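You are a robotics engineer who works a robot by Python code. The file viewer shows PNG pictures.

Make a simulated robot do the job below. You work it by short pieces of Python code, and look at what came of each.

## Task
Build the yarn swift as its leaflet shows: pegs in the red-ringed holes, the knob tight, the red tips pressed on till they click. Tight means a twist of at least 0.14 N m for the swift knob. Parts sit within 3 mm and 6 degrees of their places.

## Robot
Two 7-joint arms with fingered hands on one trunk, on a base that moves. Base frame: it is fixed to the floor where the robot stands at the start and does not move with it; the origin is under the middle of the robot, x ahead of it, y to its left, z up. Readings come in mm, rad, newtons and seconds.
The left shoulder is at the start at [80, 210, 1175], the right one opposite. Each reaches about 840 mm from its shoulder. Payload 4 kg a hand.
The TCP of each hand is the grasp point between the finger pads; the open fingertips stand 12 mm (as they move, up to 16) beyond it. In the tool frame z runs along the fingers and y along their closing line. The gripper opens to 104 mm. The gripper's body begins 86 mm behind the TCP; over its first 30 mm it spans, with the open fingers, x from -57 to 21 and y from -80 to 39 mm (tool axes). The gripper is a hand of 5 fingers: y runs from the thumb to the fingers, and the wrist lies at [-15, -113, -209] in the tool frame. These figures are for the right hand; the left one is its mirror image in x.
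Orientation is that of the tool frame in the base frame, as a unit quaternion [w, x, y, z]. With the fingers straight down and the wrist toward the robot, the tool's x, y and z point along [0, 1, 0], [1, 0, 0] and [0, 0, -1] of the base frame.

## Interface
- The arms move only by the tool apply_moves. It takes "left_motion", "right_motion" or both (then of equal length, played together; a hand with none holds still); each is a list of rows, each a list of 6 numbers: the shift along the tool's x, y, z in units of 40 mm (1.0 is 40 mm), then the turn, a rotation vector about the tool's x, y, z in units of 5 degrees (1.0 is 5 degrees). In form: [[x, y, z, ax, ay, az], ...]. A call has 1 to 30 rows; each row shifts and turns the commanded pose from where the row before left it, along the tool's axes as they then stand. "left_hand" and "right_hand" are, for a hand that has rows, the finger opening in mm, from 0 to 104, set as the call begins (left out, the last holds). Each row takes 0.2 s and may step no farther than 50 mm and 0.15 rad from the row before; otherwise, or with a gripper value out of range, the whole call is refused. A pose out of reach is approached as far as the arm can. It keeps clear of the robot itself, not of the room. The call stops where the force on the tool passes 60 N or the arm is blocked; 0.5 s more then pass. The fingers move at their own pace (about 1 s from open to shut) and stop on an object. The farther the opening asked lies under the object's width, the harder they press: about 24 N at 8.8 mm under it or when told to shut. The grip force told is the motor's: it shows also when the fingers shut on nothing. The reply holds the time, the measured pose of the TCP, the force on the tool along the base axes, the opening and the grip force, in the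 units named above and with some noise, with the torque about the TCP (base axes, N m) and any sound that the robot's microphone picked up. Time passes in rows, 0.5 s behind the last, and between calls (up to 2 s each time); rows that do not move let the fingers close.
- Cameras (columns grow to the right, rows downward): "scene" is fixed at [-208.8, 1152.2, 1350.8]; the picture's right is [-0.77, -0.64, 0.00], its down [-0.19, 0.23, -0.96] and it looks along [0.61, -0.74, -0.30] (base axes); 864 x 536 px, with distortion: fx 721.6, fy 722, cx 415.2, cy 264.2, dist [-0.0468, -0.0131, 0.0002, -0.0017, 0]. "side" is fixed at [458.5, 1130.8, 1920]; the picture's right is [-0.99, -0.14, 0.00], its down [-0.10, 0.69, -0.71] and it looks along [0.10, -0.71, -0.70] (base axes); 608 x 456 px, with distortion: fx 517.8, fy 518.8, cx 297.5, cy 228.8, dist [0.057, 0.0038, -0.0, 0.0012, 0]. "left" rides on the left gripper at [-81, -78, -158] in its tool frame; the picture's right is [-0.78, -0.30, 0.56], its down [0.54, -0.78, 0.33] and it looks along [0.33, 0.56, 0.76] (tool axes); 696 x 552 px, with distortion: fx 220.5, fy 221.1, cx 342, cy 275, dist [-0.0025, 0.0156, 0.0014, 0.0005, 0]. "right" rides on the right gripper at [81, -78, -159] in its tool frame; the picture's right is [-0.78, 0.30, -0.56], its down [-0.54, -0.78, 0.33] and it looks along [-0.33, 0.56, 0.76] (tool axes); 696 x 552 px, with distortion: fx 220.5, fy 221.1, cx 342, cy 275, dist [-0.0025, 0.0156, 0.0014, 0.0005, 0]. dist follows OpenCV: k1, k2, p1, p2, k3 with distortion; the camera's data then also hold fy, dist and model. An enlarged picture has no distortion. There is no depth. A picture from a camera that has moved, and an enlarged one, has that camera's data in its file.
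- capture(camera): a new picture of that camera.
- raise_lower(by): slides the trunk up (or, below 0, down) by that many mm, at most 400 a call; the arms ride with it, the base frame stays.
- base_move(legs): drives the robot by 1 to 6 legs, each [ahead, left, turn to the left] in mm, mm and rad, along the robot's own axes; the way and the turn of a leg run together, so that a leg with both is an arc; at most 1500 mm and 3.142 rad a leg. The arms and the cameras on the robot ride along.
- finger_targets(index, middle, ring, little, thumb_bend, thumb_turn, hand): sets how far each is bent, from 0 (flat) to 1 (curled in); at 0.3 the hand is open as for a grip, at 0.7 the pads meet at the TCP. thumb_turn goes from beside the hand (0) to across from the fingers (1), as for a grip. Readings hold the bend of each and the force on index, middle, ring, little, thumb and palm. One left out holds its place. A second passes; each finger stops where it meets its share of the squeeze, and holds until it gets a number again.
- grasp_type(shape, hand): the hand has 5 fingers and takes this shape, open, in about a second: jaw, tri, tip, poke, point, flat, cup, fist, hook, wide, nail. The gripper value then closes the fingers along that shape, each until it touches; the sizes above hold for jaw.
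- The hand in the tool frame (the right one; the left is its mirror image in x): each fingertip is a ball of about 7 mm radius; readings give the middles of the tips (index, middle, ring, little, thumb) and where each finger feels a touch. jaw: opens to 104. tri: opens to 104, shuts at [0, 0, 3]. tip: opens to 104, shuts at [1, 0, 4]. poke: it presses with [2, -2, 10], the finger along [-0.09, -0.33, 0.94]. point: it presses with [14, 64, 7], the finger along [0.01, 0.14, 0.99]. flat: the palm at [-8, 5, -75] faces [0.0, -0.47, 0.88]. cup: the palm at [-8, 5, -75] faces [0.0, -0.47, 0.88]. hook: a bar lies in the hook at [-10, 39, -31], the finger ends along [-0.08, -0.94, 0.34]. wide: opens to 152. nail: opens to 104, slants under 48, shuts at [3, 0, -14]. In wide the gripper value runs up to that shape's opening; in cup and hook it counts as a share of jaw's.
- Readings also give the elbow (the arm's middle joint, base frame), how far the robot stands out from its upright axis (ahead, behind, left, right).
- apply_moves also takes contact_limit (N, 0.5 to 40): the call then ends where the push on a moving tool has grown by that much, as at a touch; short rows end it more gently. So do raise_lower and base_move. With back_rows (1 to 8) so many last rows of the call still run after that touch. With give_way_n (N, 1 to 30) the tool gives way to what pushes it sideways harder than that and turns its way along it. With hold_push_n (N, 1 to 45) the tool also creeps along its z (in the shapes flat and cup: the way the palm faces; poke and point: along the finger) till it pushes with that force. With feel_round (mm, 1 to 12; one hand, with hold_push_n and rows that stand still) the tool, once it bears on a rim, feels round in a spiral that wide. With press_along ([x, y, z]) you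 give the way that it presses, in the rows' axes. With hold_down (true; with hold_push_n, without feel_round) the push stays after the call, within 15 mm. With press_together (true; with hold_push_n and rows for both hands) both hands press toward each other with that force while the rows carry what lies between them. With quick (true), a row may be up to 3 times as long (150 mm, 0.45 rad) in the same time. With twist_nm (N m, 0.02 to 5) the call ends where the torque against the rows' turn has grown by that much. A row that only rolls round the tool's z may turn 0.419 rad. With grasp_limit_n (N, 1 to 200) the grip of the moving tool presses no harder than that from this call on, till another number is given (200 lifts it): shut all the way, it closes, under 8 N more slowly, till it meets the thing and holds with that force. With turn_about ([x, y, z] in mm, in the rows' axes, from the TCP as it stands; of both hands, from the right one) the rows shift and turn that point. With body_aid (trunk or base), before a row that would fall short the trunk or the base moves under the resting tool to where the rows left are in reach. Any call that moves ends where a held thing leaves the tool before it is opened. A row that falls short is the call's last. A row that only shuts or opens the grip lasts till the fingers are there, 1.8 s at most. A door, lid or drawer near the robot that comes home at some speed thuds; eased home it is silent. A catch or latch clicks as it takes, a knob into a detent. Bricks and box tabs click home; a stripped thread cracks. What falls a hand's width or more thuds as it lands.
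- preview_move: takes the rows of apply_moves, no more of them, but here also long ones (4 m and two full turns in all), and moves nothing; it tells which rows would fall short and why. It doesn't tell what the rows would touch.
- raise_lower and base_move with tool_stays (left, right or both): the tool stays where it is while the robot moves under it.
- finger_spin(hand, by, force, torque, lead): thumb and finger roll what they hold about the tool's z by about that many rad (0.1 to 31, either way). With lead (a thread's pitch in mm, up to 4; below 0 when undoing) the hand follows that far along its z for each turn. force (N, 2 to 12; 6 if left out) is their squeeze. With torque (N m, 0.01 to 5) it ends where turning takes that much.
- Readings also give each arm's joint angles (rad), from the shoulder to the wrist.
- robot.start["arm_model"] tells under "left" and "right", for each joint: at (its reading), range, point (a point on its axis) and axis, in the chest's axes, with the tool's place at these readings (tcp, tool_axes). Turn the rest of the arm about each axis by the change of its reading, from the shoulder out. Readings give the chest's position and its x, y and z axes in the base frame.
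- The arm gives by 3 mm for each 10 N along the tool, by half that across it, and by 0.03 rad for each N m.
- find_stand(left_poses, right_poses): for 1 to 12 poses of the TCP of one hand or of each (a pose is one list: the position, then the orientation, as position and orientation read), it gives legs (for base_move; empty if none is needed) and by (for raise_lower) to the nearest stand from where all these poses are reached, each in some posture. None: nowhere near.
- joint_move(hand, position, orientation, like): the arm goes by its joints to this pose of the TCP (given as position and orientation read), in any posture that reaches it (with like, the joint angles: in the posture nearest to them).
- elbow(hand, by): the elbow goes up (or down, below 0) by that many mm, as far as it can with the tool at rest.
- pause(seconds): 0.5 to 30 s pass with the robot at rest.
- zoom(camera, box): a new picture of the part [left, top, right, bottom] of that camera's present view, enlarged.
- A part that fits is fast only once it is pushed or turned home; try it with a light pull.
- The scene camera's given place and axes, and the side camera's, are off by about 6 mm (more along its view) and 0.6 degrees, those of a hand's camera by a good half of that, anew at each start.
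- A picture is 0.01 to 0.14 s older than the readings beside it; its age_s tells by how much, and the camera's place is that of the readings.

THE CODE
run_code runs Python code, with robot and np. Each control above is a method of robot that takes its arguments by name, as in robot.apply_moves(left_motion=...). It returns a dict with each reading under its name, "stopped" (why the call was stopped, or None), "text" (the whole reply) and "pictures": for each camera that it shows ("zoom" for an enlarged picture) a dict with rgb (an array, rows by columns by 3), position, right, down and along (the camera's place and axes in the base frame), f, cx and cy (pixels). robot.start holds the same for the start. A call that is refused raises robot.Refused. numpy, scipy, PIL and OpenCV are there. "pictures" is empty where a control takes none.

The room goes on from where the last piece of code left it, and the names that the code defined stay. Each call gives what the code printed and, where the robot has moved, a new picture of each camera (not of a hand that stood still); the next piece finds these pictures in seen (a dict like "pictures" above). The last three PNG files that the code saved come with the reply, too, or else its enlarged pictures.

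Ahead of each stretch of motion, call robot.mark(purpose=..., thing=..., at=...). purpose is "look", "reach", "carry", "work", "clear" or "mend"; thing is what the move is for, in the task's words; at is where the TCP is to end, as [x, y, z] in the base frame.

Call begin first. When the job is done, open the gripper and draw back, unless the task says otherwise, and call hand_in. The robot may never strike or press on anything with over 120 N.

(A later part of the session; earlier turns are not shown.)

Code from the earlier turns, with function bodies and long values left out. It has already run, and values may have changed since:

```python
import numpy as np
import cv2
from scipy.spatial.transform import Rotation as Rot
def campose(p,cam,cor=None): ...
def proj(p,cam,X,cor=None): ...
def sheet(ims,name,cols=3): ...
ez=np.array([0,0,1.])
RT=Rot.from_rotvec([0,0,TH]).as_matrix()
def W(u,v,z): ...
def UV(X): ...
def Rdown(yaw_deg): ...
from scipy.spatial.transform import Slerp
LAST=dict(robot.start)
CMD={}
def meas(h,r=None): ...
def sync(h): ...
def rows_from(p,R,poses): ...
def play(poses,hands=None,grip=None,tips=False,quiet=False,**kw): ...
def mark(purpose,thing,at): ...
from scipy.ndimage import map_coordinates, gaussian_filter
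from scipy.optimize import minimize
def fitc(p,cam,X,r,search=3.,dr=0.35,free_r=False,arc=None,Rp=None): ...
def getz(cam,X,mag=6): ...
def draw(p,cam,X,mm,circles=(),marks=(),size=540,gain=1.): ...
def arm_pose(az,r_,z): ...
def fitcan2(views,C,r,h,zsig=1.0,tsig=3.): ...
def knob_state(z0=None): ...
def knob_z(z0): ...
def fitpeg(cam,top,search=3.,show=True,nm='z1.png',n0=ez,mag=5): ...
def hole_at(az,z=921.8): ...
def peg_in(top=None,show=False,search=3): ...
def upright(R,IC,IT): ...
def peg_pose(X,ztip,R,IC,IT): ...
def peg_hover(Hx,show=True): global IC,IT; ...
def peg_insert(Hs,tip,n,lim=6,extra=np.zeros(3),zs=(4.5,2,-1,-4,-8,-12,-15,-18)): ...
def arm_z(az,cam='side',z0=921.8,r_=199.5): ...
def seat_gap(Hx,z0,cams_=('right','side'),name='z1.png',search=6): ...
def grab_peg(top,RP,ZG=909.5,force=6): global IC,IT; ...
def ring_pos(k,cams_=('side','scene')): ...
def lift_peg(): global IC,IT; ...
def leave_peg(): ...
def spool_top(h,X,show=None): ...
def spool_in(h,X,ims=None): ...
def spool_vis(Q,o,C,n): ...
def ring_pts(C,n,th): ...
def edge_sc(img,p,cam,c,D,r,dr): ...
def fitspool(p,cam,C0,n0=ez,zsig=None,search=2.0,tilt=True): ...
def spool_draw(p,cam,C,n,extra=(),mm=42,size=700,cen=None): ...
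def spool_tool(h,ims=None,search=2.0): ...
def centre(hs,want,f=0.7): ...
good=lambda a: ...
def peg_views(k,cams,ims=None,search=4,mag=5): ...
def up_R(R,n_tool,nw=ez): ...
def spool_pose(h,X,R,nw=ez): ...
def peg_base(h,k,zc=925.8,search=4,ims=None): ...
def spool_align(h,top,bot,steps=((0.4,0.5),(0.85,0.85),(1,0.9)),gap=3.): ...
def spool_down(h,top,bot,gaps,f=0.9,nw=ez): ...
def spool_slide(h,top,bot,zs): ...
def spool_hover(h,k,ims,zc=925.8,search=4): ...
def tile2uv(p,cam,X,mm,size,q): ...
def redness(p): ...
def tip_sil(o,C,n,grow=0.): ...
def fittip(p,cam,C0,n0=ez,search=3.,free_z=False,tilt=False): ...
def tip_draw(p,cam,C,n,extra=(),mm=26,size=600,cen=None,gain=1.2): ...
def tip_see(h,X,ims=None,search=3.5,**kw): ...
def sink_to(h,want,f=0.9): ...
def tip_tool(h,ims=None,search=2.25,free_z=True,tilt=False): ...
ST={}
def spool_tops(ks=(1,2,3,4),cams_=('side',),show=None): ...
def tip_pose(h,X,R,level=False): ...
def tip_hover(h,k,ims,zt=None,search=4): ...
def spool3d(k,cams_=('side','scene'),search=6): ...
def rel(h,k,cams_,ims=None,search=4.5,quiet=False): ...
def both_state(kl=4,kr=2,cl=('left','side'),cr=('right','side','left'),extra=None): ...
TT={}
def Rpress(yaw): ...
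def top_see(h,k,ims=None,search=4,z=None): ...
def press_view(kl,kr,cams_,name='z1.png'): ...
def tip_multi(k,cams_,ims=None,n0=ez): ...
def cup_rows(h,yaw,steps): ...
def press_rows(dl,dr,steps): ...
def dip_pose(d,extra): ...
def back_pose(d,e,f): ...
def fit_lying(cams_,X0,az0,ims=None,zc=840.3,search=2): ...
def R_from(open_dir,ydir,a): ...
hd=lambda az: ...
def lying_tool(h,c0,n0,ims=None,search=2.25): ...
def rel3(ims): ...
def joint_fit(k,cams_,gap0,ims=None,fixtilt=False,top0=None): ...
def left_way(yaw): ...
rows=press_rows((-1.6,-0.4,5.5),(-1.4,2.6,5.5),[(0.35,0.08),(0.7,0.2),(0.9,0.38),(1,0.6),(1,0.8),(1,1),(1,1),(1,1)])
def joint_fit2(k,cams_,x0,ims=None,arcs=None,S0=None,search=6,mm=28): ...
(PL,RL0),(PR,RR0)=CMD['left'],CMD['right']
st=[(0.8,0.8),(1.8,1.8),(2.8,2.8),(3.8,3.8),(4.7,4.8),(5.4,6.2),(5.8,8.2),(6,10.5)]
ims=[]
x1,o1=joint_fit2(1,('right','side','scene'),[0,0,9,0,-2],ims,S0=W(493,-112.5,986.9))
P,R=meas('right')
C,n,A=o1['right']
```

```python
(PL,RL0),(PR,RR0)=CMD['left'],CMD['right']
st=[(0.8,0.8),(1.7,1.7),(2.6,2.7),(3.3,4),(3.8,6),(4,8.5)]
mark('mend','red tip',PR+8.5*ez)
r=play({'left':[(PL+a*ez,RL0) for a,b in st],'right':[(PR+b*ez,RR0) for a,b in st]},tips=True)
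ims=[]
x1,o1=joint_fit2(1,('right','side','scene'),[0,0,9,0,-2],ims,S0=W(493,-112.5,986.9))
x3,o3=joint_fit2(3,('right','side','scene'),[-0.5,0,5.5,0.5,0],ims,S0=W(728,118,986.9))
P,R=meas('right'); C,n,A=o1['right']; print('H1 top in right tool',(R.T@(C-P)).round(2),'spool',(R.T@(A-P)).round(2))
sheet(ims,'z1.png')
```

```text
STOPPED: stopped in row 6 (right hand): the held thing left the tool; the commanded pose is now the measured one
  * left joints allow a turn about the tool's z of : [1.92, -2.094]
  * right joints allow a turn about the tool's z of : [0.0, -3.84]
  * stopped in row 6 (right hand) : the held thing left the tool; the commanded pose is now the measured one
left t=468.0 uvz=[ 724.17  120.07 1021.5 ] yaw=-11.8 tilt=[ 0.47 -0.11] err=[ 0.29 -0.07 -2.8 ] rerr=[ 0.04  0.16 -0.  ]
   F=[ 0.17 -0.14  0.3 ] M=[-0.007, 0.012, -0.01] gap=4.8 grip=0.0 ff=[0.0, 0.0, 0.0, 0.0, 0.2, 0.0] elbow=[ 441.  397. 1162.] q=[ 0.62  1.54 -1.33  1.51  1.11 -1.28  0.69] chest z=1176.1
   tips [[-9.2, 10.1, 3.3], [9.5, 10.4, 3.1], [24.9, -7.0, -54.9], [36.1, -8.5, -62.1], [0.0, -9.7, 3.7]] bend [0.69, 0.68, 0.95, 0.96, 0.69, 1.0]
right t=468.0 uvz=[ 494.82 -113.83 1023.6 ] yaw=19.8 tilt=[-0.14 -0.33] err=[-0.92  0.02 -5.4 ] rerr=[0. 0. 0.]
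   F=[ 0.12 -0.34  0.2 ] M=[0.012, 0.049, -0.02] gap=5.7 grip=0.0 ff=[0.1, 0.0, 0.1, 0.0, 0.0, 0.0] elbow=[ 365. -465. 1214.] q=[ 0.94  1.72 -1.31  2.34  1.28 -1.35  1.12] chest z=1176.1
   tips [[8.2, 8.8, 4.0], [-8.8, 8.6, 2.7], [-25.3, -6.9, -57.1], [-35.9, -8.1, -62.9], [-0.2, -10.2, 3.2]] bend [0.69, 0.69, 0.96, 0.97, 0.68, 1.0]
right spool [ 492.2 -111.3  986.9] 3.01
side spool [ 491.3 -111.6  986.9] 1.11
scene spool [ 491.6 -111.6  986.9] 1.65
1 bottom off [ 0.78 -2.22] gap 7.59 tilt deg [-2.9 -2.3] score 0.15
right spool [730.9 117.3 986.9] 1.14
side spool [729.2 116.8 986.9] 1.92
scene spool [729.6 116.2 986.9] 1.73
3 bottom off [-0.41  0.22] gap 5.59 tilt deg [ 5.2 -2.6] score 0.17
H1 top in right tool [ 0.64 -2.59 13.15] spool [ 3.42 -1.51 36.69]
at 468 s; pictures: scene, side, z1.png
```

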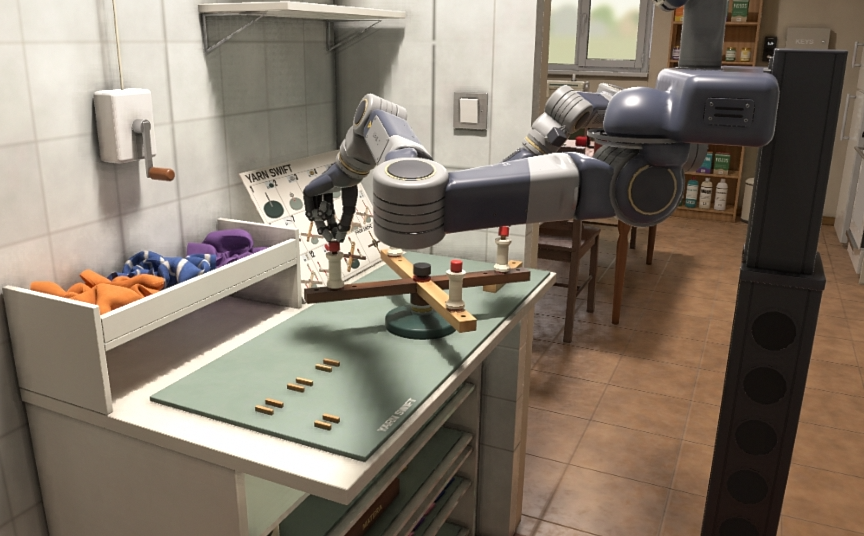

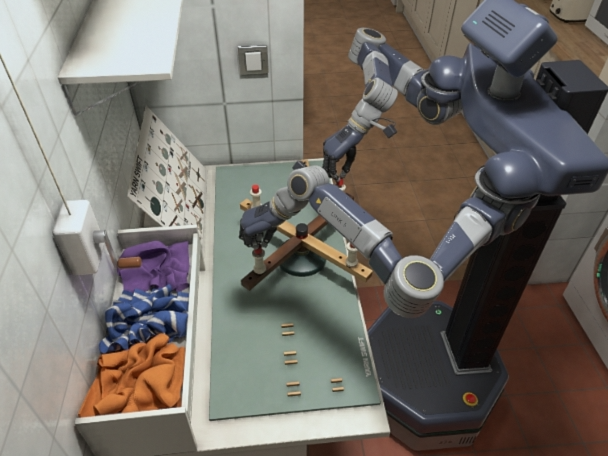

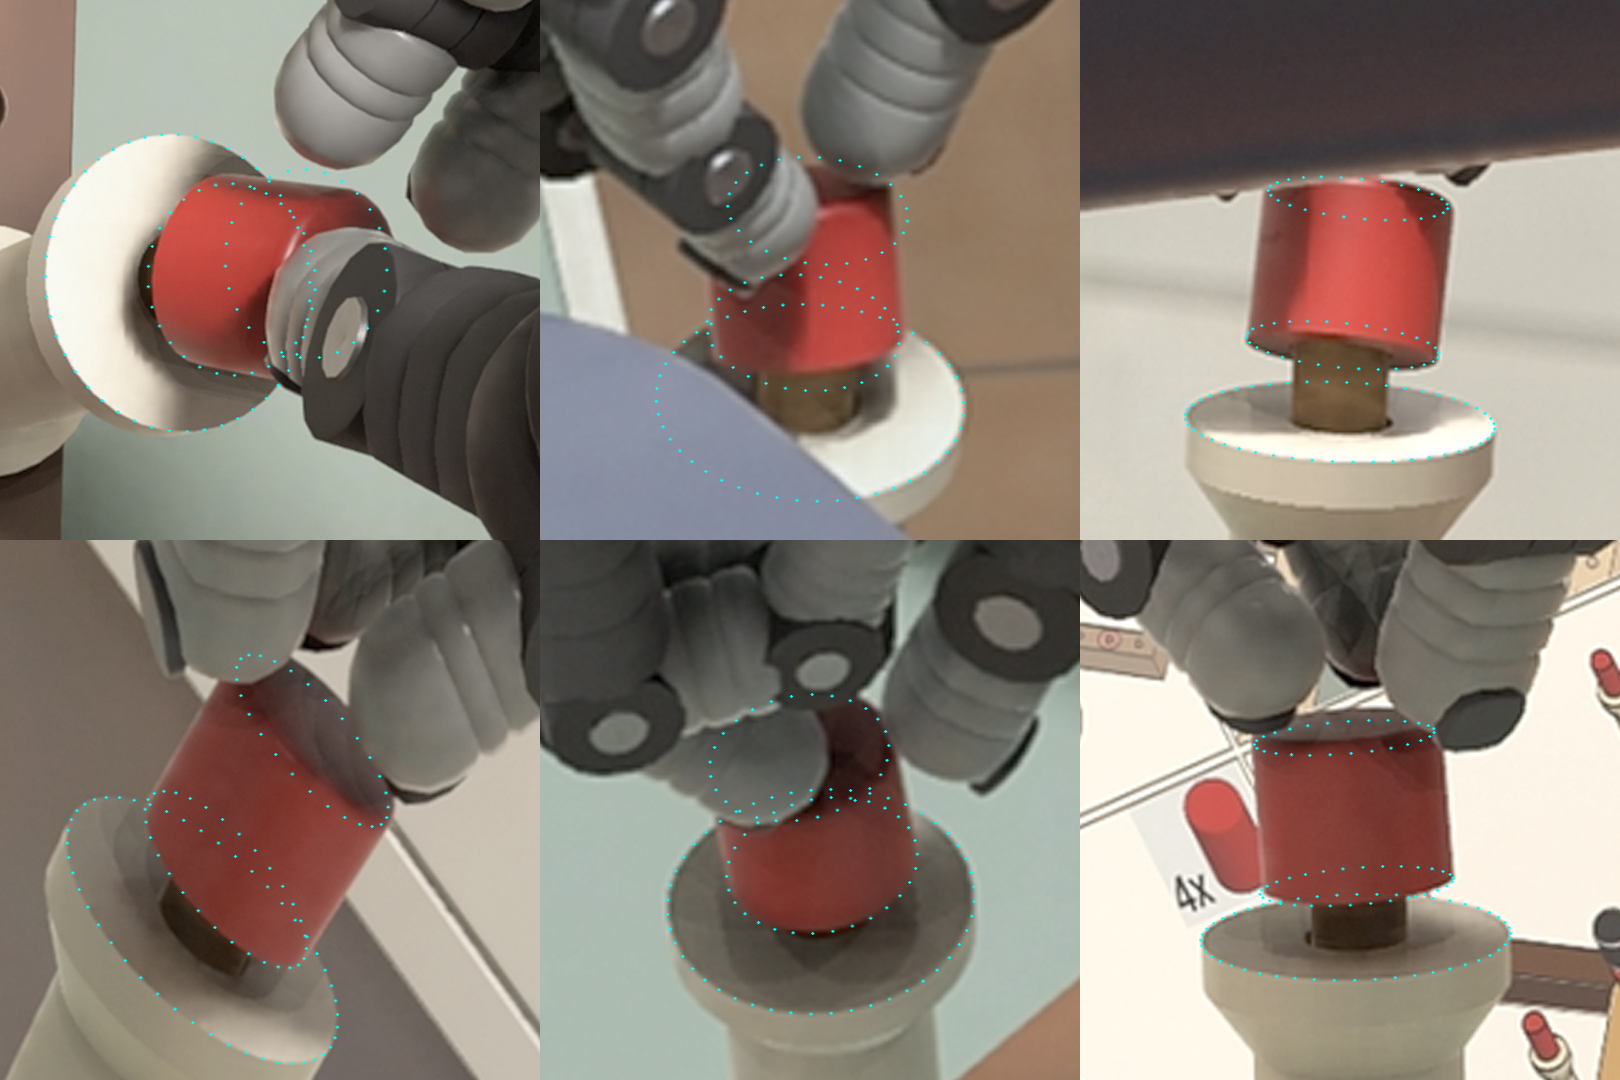

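```python
def sil2(o,C,n,m=90):
    """outline of the tip (top centre C, axis n) as seen from o, for any view"""
    a=np.cross(n,[0,1,0.]);a/=np.linalg.norm(a);b=np.cross(n,a)
    th=np.linspace(0,2*np.pi,60,endpoint=False); D=np.outer(np.cos(th),a)+np.outer(np.sin(th),b)
    Q=np.vstack([C+9.0*D,C-0.5*n+9.7*D,C-1.2*n+10*D,C-15.6*n+10*D,C-16*n+9.7*D]); return Q
def hull_pts(p,cam,Q,m=100):
    uv=proj(p,cam,Q).astype(np.float32); H=cv2.convexHull(uv)[:,0].astype(float); H=np.vstack([H,H[:1]])
    L=np.r_[0,np.cumsum(np.linalg.norm(np.diff(H,axis=0),axis=1))]; s=np.linspace(0,L[-1],m,endpoint=False)
    P=np.c_[np.interp(s,L,H[:,0]),np.interp(s,L,H[:,1])]; T=np.roll(P,-1,0)-np.roll(P,1,0); N=np.c_[T[:,1],-T[:,0]]; N/=np.linalg.norm(N,axis=1)[:,None]
    if np.mean(np.sum((P-P.mean(0))*N,1))<0: N=-N
    return P,N
def red2(p):
    c=p['rgb'].astype(float)+8; r=c[...,0]/c[...,1]; b=c[...,2]/c[...,1]
    return gaussian_filter(np.clip((r-1.25)/0.5,0,1)*np.clip((b-0.72)/0.15,0,1),0.8)
def joint3(k,cams_,x0,ims=None,arcs=None,S0=None,search=6,mm=28,tries=8):
    V={}; S0=ST[k] if S0 is None else S0
    for cam in cams_:
        p=getz(cam,S0+10*ez,6); o,_=campose(p,cam)
        A,s,_=fitc(p,cam,S0,[16],search=search,arc=(arcs or {}).get(cam))
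        k_=np.linalg.norm(proj(p,cam,A+np.array(p['right']))-proj(p,cam,A)); V[cam]=(p,o,A,red2(p),k_); print(cam,'spool',UV(A).round(1),round(s,2))
    def pose(x,A):
        n=ez+RT@[x[3],x[4],0]/16; n/=np.linalg.norm(n); return A+RT@[x[0],x[1],x[2]]+16*n,n
    def sc(x,dr):
        t=0
        for cam,(p,o,A,img,k_) in V.items():
            Pp,N=hull_pts(p,cam,sil2(o,*pose(x,A))); a=Pp-N*dr*k_; b=Pp+N*dr*k_
            ia=map_coordinates(img,[a[:,1],a[:,0]],order=1,mode='nearest'); ib=map_coordinates(img,[b[:,1],b[:,0]],order=1,mode='nearest')
            t-=np.mean(np.clip(ia-ib,0,1)-1.0*ib)
        return t/len(V)
    best=None; rng=np.random.default_rng(0)
    for i in range(tries):
        x=np.array(x0,float)+(rng.normal(size=5)*[0.6,0.6,1,1.5,1.5] if i else 0)
        for dr in(1.0,0.5,0.3):
            s=minimize(sc,x,args=(dr,),method='Nelder-Mead',options=dict(xatol=0.02,fatol=1e-5,initial_simplex=np.vstack([x,x+0.6*np.eye(5)]))); x=s.x
        if best is None or s.fun<best[0]: best=(s.fun,x)
    x=best[1]; print(k,'bottom off',x[:2].round(2),'gap',x[2].round(2),'tilt deg',np.degrees(np.arctan(x[3:]/16)).round(1),'score',round(-best[0],2))
    out={}
    for cam,(p,o,A,img,k_) in V.items():
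        C,n=pose(x,A); out[cam]=(C,n,A)
        if ims is not None: ims.append(draw(p,cam,A+13*ez,mm,[(A,16),(C-0.5*n,9.7,n),(C-16*n,9.8,n)],size=540,gain=1.4))
    return x,out
ims=[]
x1,o1=joint3(1,('right','side','scene'),[0,-0.5,9,0.5,-6],ims,S0=W(492,-111.5,986.9))
x3,o3=joint3(3,('right','side','scene'),[-0.5,0,5.5,1,0],ims,S0=W(729.5,117,986.9))
P,R=meas('right'); C,n,A=o1['right']; print('H1 top in right tool',(R.T@(C-P)).round(2),'axis',(R.T@n).round(2),'spool',(R.T@(A-P)).round(2))
sheet(ims,'z1.png')
```

```text
right spool [ 492.1 -111.3  986.9] 3.01
side spool [ 491.3 -111.6  986.9] 1.1
scene spool [ 491.8 -111.9  986.9] 1.62
1 bottom off [-0.12 -0.1 ] gap 7.67 tilt deg [  5.8 -24.6] score 0.18
right spool [730.8 117.3 986.9] 1.15
side spool [729.2 116.8 986.9] 1.95
scene spool [729.6 116.1 986.9] 1.71
3 bottom off [-0.39  0.33] gap 5.38 tilt deg [ 4.9 -3.2] score 0.2
H1 top in right tool [-3.44 -2.61 14.57] axis [-0.42 -0.06 -0.9 ] spool [ 3.44 -1.51 36.69]
at 468 s; pictures: z1.png
```

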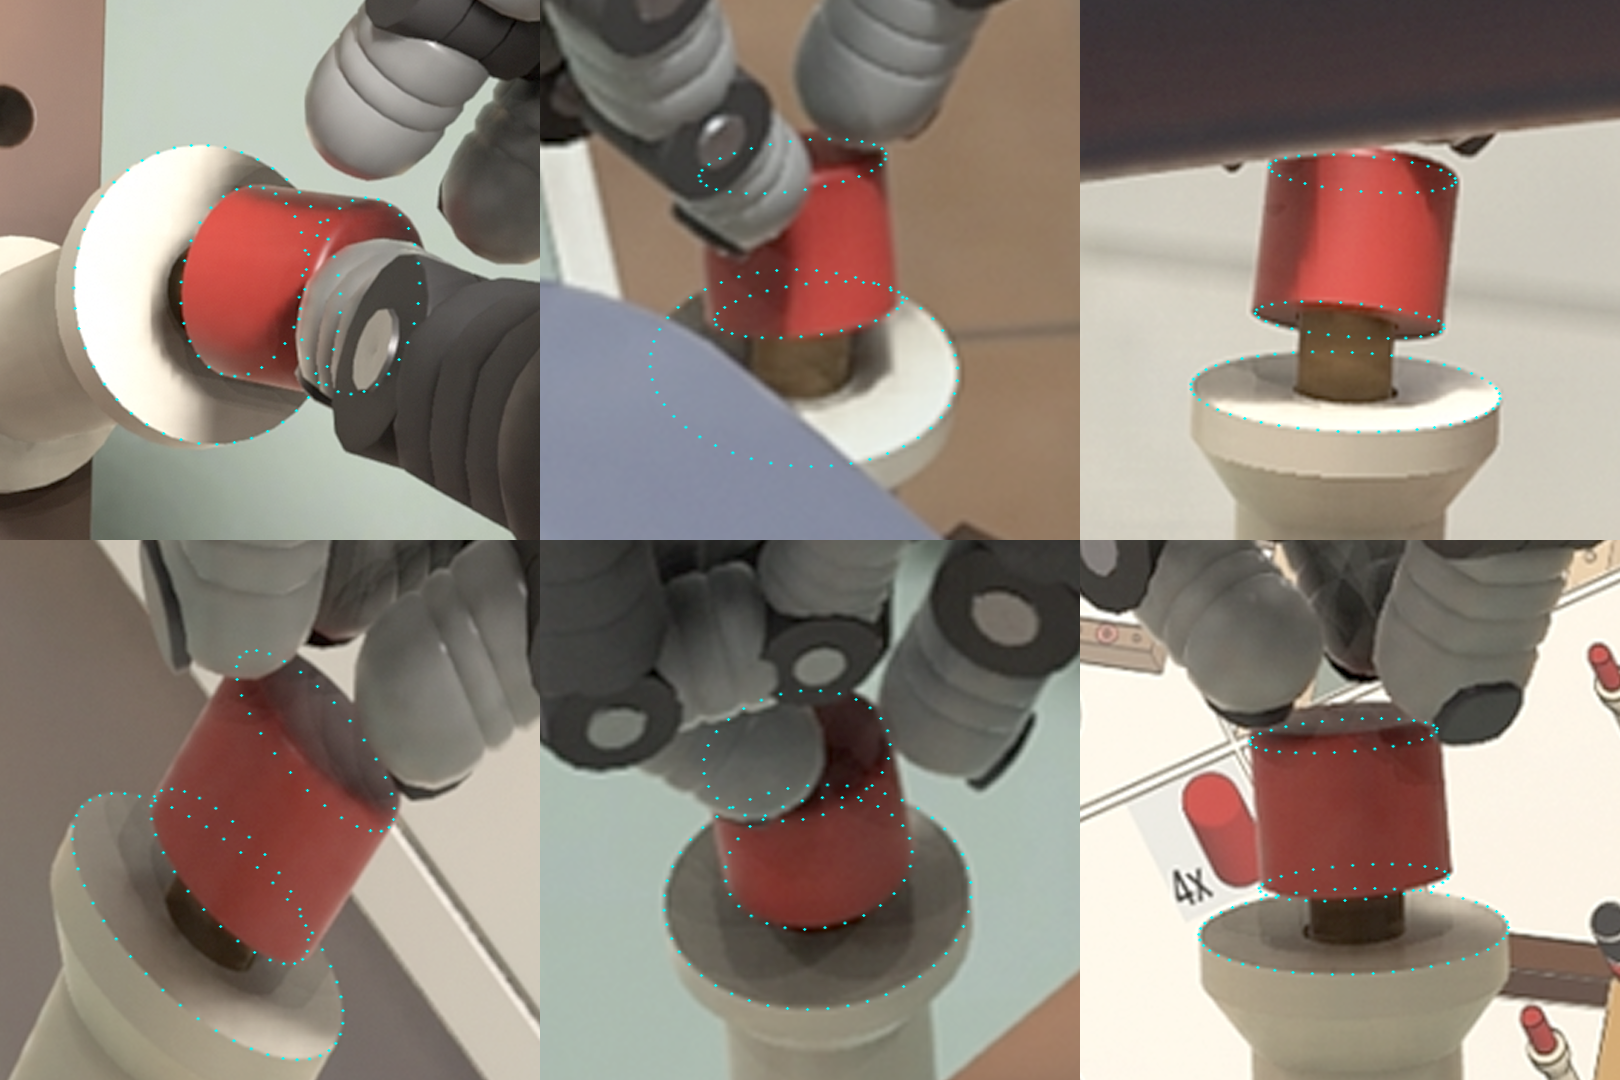

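```python
def align(a,b):
    a=a/np.linalg.norm(a); b=b/np.linalg.norm(b); c=np.cross(a,b); s=np.linalg.norm(c)
    return np.eye(3) if s<1e-9 else Rot.from_rotvec(c/s*np.arctan2(s,a@b)).as_matrix()
NT=np.array([-0.045,0.08,-1.]); NT/=np.linalg.norm(NT); CT=np.array([0.7,2.6,10.8]); YAW=40
def cup_pose(C,n,off=0.,frac=1.):
    R0=Rdown(YAW); R0=align(R0@NT,ez)@R0; m=ez+(n/n[2]-ez)*frac; R=align(ez,m)@R0
    return C+n*off-R@CT,R
FB=[((8.3,9.4,3.9),7),((-9,8.8,3.5),7),((0,-9.9,3.3),7),((5.9,11,11),0.6),((9,11,11),0.6),((-4,6.8,11.3),0.6),((-8,6.5,11.3),0.6),((0.5,-14,11),0.6)]
def clear_tip(P,R,C,n):
    out=[]
    for q,rr in FB:
        X=P+R@np.array(q)-(C-8*n); h=X@n; ra=np.linalg.norm(X-h*n); d=np.array([ra-8.8,abs(h)-6.8])
        out.append(np.linalg.norm(np.maximum(d,0))+min(d.max(),0)-1.2-rr)
    return np.array(out)
C1,n1,A1=o1['right']; sync('right'); P0,R0=CMD['right']
Pt,Rt=cup_pose(C1,n1,5,0.8); sl=Slerp([0,1],Rot.from_matrix([R0,Rt]))
rowsR=[]
for f in(0.1,0.3,0.52,0.74,0.91,1):
    Rk=sl(f).as_matrix(); X=(P0+R0@CT)*(1-f)+(Pt+Rt@CT)*f+ez*3*np.sin(np.pi*f); rowsR.append((X-Rk@CT,Rk)); print(f,UV(rowsR[-1][0]).round(1),clear_tip(*rowsR[-1],C1,n1).round(1))
print('now',clear_tip(P0,R0,C1,n1).round(1),'angle',np.degrees(Rot.from_matrix(R0.T@Rt).magnitude()))
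print('landed',clear_tip(*cup_pose(C1,n1,0,0.8),C1,n1).round(1),'upright',clear_tip(*cup_pose(C1,ez,0,1),C1,ez).round(1))
Q=C1-13.5*n1; back=[cup_pose(Q+13.5*m/np.linalg.norm(m),m/np.linalg.norm(m),0,0.8) for m in[ez+(n1/n1[2]-ez)*f for f in(1,0.75,0.5,0.25,0)]]
back.append((back[-1][0]-12*ez,back[-1][1]))
print(robot.preview_move(right_motion=rows_from(P0,R0,rowsR+back))['text'][:400])
print('wrist',UV(Pt+Rt@np.array([-15,-113,-209])).round(),'now',UV(P0+R0@np.array([-15,-113,-209])).round())
PL,RL=meas('left'); C3=np.mean([o3[c][0] for c in('side','scene')],0); print('H3 top in left tool by fixed cams',(RL.T@(C3-PL)).round(1))
ims=[]; TT[3]=C3; top_see('left',3,ims); sheet(ims,'z1.png')
```

```text
0.1 [ 494.5 -115.1 1024.5] [4.  6.1 3.5 5.9 7.6 3.1 4.8 4.1]
0.3 [ 493.9 -117.6 1026. ] [4.9 7.7 5.5 5.9 7.2 5.  6.3 5.8]
0.52 [ 493.3 -120.3 1026.4] [5.6 8.5 6.7 5.9 6.9 6.  7.1 7. ]
0.74 [ 492.8 -122.9 1025.4] [5.3 8.2 6.6 5.3 6.  5.9 6.7 7.3]
0.91 [ 492.4 -124.9 1023.8] [4.7 7.3 6.  4.5 5.  5.1 5.7 7.4]
1 [ 492.2 -126.  1022.9] [4.4 6.7 5.6 4.1 4.4 4.6 5.1 7.6]
now [3.7 5.1 2.3 6.2 8.  2.1 3.8 3.1] angle 28.682185490252635
landed [-0.5  1.8  0.9 -0.5  1.2 -0.4  0.2  6. ] upright [ 0.2  1.4  0.6 -0.   1.5 -0.6 -0.2  5.9]
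every row is in reach
right fingertips at the last pose, as now bent (base frame): [[502.0, 17.0, 1005.0], [516.0, 7.0, 1007.0], [514.0, -17.0, 1066.0], [522.0, -25.0, 1072.0], [498.0, -3.0, 1005.0]]
wrist [ 411. -278. 1187.] now [ 394. -165. 1233.]
H3 top in left tool by fixed cams [-2.8  6.8 13.4]
left top [ 729.47  116.68 1008.2 ] in tool [-2.24  5.77 13.35] 0.2 | free z [-2.87  5.28 11.91] 0.2
at 468 s; pictures: scene, side, z1.png
```

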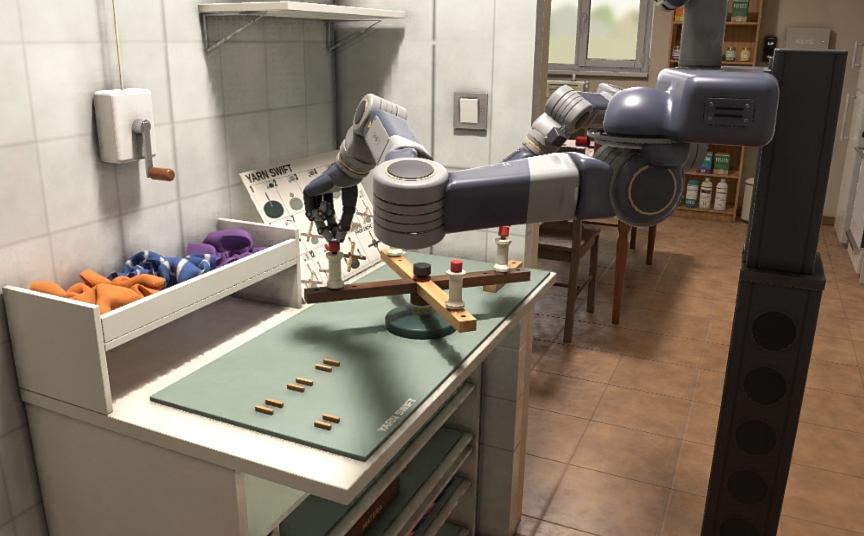

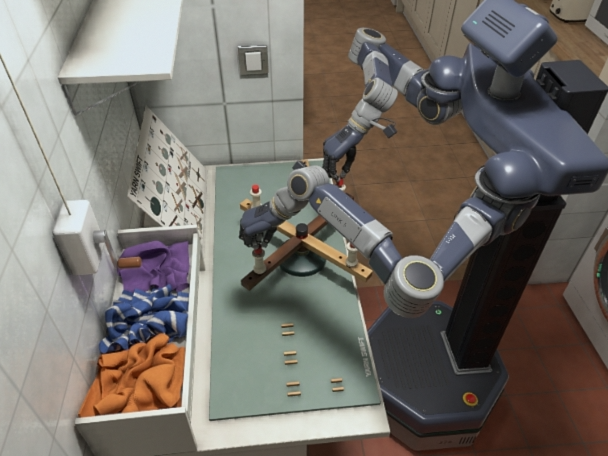

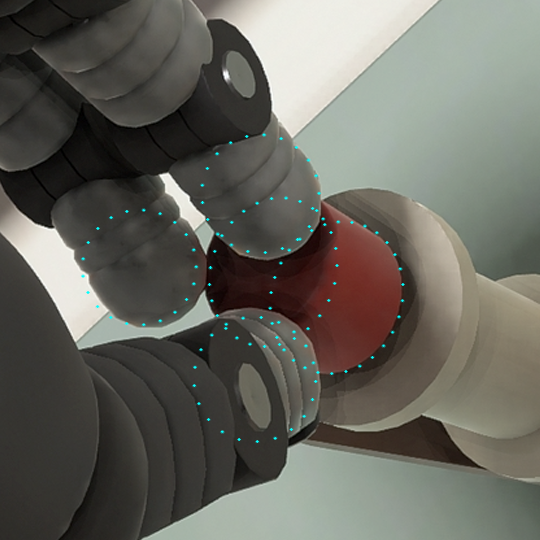

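```python
PL,RL=CMD['left']; dl=RL@np.array([-1.8,3.3,0.])
rowsL=[(PL+dl*f+ez*z,RL) for f,z in((0,0.8),(0.2,1.5),(0.5,1.8),(0.8,1.6),(1,1.0),(1,0.3))]
mark('mend','red tip',rowsR[-1][0])
r=play({'left':rowsL,'right':rowsR},contact_limit=3,tips=True)
ims=[]
x1,o1=joint3(1,('right','side','scene'),x1,ims,S0=W(492,-111.5,986.9),tries=4)
x3,o3=joint3(3,('side','scene'),x3,ims,S0=W(729.5,117,986.9),tries=2)
P,R=meas('right'); C,n,A=o1['right']; print('H1 top in right tool',(R.T@(C-P)).round(2),'axis',(R.T@n).round(2),'spool',(R.T@(A-P)).round(2))
top_see('left',3,ims)
sheet(ims,'z1.png')
```

```text
* left joints allow a turn about the tool's z of : [1.92, -2.094]
  * right joints allow a turn about the tool's z of : [2.269, -3.491]
left t=469.7 uvz=[ 726.58  117.32 1022.4 ] yaw=-11.8 tilt=[ 0.47 -0.11] err=[-0.45 -0.32  0.57] rerr=[0. 0. 0.]
   F=[-0.38 -0.73  0.2 ] M=[-0.014, -0.017, 0.02] gap=4.8 grip=0.1 ff=[0.1, 0.0, 0.1, 0.1, 0.1, 0.1] elbow=[ 443.  392. 1162.] q=[ 0.6   1.54 -1.33  1.49  1.11 -1.28  0.69] chest z=1175.5
   tips [[-9.2, 10.1, 3.3], [9.5, 10.4, 3.1], [24.9, -7.0, -54.9], [36.1, -8.5, -62.1], [0.0, -9.7, 3.7]] bend [0.69, 0.68, 0.95, 0.96, 0.69, 1.0]
right t=469.7 uvz=[ 492.3  -127.11 1022.6 ] yaw=37.1 tilt=[ 0.96 20.46] err=[ 0.06 -1.1  -0.27] rerr=[-0.05 -0.17 -0.06]
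   F=[ 0.66 -0.68  0.1 ] M=[0.002, 0.01, -0.02] gap=5.7 grip=0.1 ff=[0.0, 0.1, 0.1, 0.1, 0.0, 0.0] elbow=[ 229. -498. 1086.] q=[ 1.42  1.28 -1.37  2.29  1.58 -0.99  0.22] chest z=1175.5
   tips [[8.2, 8.8, 4.0], [-8.8, 8.6, 2.7], [-24.6, -7.7, -55.6], [-37.2, -8.1, -62.1], [-0.2, -10.2, 3.2]] bend [0.69, 0.69, 0.95, 0.96, 0.68, 1.0]
right spool [ 491.9 -112.5  986.9] 3.04
side spool [ 491.3 -111.7  986.9] 1.16
scene spool [ 491.8 -112.   986.9] 1.55
1 bottom off [-0.24 -0.45] gap 7.96 tilt deg [  6.8 -25.1] score 0.14
side spool [729.2 116.8 986.9] 1.98
scene spool [729.6 116.2 986.9] 1.8
3 bottom off [-0.61  0.7 ] gap 5.11 tilt deg [ 6.2 -6.9] score 0.16
H1 top in right tool [ 1.15  2.01 15.11] axis [-0.13  0.05 -0.99] spool [ 1.34 -0.23 38.55]
left top [ 728.82  117.17 1008.2 ] in tool [ 0.31  2.1  14.22] 0.18 | free z [-0.76  1.1  11.3 ] 0.19
at 470 s; pictures: scene, right, left, side, z1.png
```

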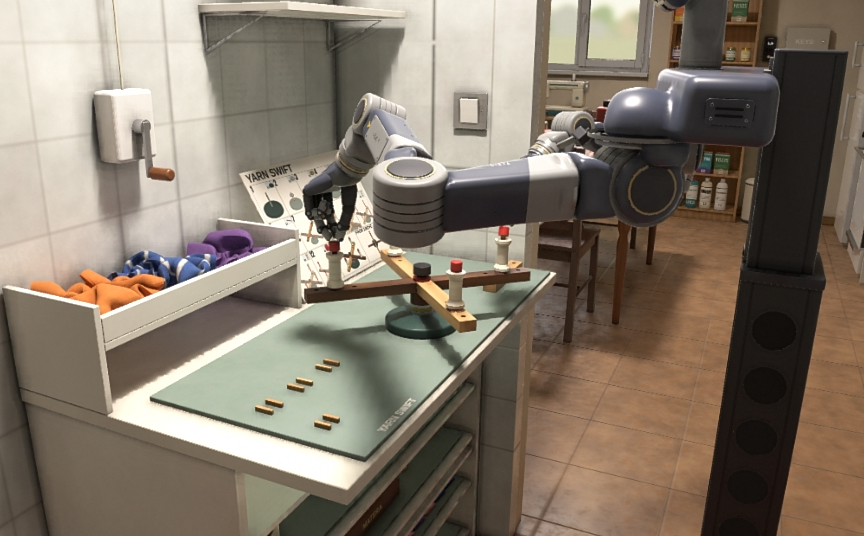

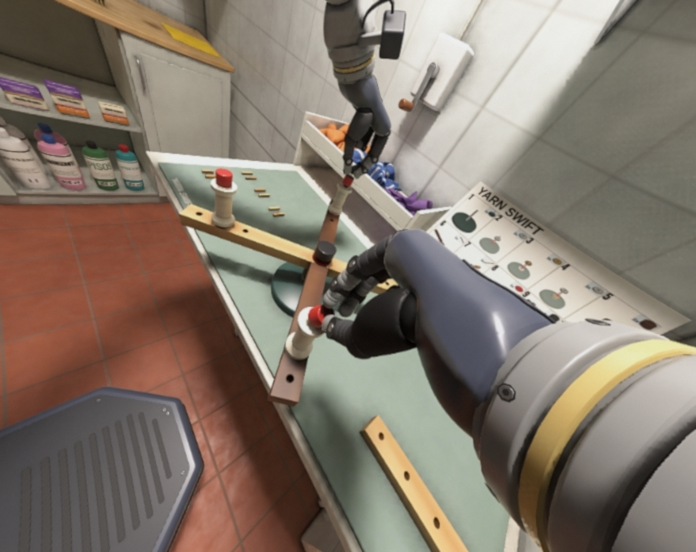

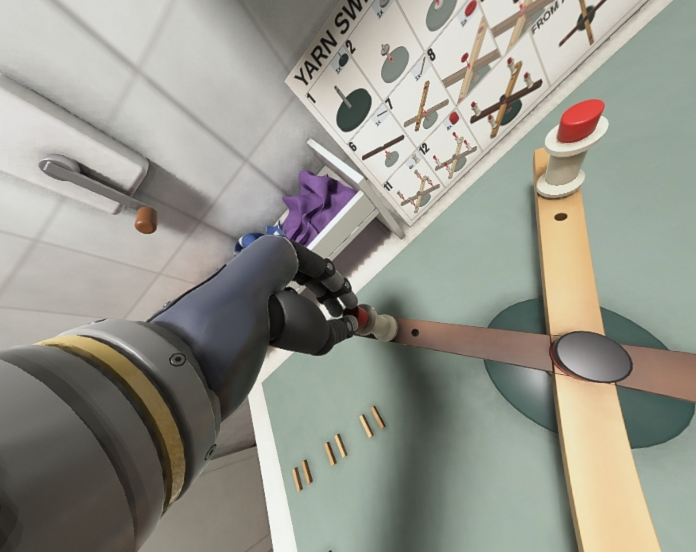

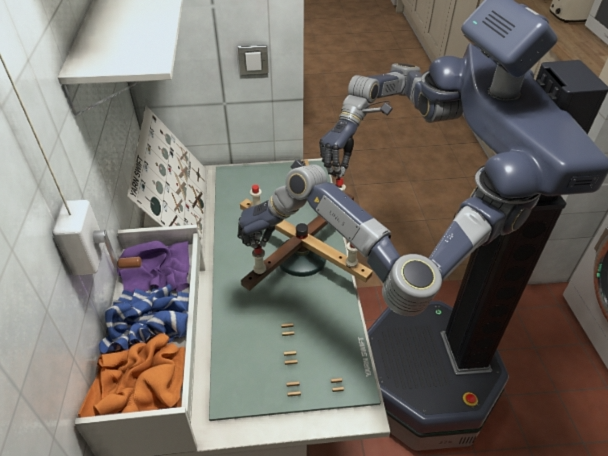

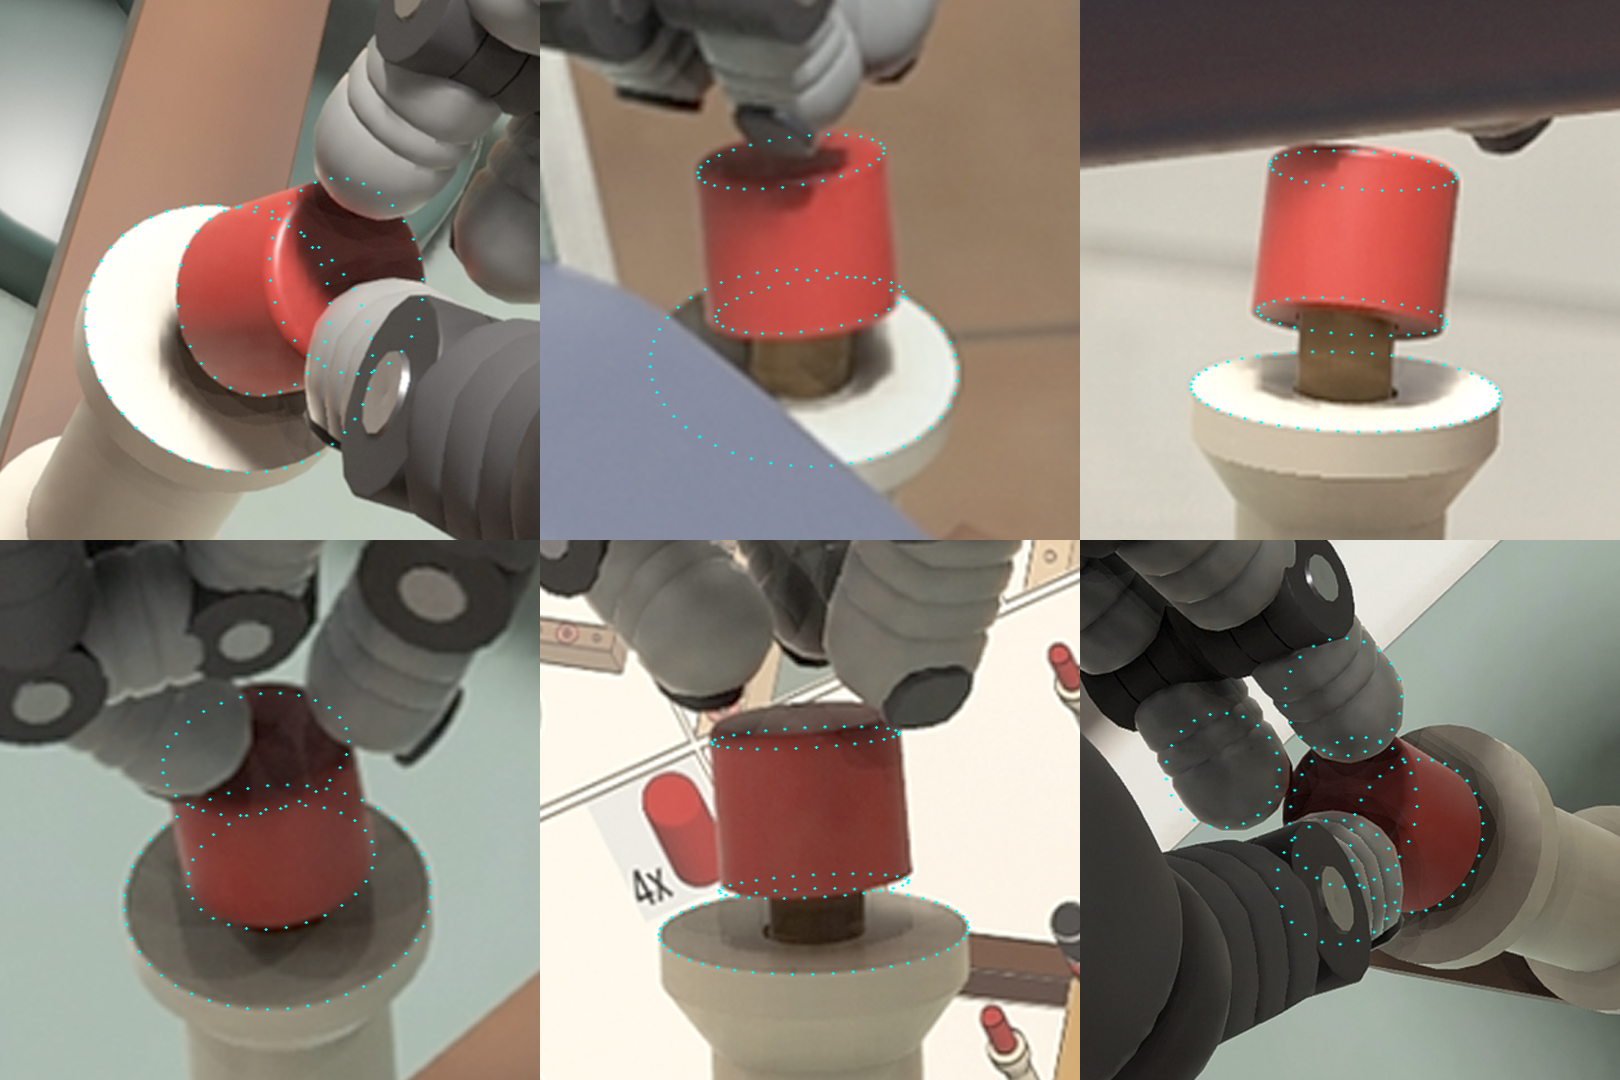

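```python
sync('right'); PL,RL=CMD['left']; C1,n1,A1=o1['right']; Q1=C1-15.5*n1
def right_at(f,off):
    m=ez+(n1/n1[2]-ez)*f; m/=np.linalg.norm(m); return cup_pose(Q1+15.5*m,m,off,0.8)
st=[(1,2.5,1.0),(1,0.8,2.0),(1,-0.3,2.7),(0.95,-1.0,3.2),(0.83,-1.2,3.3),(0.68,-1.2,3.3),(0.55,-1.2,3.3),(0.5,-1.2,3.3),(0.5,-1.2,3.3),(0.5,-1.2,3.3)]
rowsR=[right_at(f,o) for f,o,d in st]; rowsL=[(PL-d*ez,RL) for f,o,d in st]
print([UV(p-CMD['right'][0]).round(1).tolist() for p,_ in rowsR])
mark('mend','red tip',rowsR[-1][0])
r=play({'left':rowsL,'right':rowsR},contact_limit=4.5,tips=True)
ims=[]
xx=x1.copy(); xx[3:]*=0.55
x1,o1=joint3(1,('right','side','scene'),xx,ims,S0=W(492,-111.5,986.9),tries=6)
x3,o3=joint3(3,('right','side','scene'),[-0.4,0.3,5.5,1.3,-0.5],ims,S0=W(729.5,117,986.9),tries=2)
P,R=meas('right'); C,n,A=o1['right']; print('H1 top in right tool',(R.T@(C-P)).round(2),'axis',(R.T@n).round(2),'spool',(R.T@(A-P)).round(2))
sheet(ims,'z1.png')
```

```text
[[-0.2, 0.4, -1.8], [-0.4, 1.1, -3.3], [-0.5, 1.6, -4.3], [-0.7, 2.3, -4.8], [-1.0, 3.4, -4.5], [-1.3, 4.7, -3.9], [-1.6, 5.9, -3.5], [-1.8, 6.4, -3.3], [-1.8, 6.4, -3.3], [-1.8, 6.4, -3.3]]
  * left_mean force : [0.29, 0.04, 3.16]
  * left_touch : [None, [8.2, 5.9, 11.4], None, None, None]
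  * right_mean force : [0.42, -0.25, 2.58]
  * right_touch : [[7.2, 9.6, 13.1], None, None, None, [0.9, -8.2, 10.5]]
  * left joints allow a turn about the tool's z of : [1.92, -2.094]
  * right joints allow a turn about the tool's z of : [2.094, -3.665]
left t=471.8 uvz=[ 726.95  117.54 1020.7 ] yaw=-11.8 tilt=[ 0.63 -0.14] err=[-0.08 -0.1   2.17] rerr=[-0.04 -0.16  0.  ]
   F=[ 0.1  -0.85  3.4 ] M=[0.02, -0.046, 0.0] gap=4.2 grip=0.0 ff=[0.1, 2.9, 0.0, 0.0, 0.1, 0.0] elbow=[ 445.  391. 1161.] q=[ 0.6   1.53 -1.34  1.49  1.1  -1.28  0.69] chest z=1175.5
   tips [[-9.2, 10.1, 3.3], [9.0, 8.4, 4.9], [24.9, -7.0, -54.9], [36.1, -8.5, -62.1], [0.0, -9.7, 3.7]] bend [0.69, 0.69, 0.95, 0.96, 0.69, 1.0]
right t=471.8 uvz=[ 490.61 -119.29 1018.6 ] yaw=39.0 tilt=[ 2.49 11.49] err=[ 0.07  1.43 -0.68] rerr=[ 0.03 -0.02  0.07]
   F=[0.8  0.32 2.7 ] M=[0.019, -0.005, -0.03] gap=4.9 grip=0.1 ff=[2.6, 0.0, 0.0, 0.0, 0.3, 0.0] elbow=[ 269. -502. 1123.] q=[ 1.29  1.41 -1.34  2.33  1.44 -1.04  0.41] chest z=1175.5
   tips [[8.8, 9.3, 3.6], [-8.8, 8.6, 2.7], [-24.6, -7.7, -55.6], [-37.2, -8.1, -62.1], [-0.2, -10.2, 3.2]] bend [0.68, 0.69, 0.95, 0.96, 0.68, 1.0]
right spool [ 487.2 -110.5  986.9] 3.23
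side spool [ 487.9 -110.3  986.9] 1.32
scene spool [ 487.2 -109.4  986.9] 1.1
1 bottom off [ 0.05 -0.42] gap 7.23 tilt deg [  9.9 -12.4] score 0.14
right spool [725.1 116.  986.9] 1.05
side spool [728.2 116.5 986.9] 2.09
scene spool [729.4 115.  986.9] 1.92
3 bottom off [-0.67  0.53] gap 5.57 tilt deg [ 4.1 -0.9] score 0.19
H1 top in right tool [3.11 1.1  9.84] axis [-0.15  0.15 -0.98] spool [ 4.87 -2.29 32.64]
at 472 s; pictures: scene, right, side, z1.png
```

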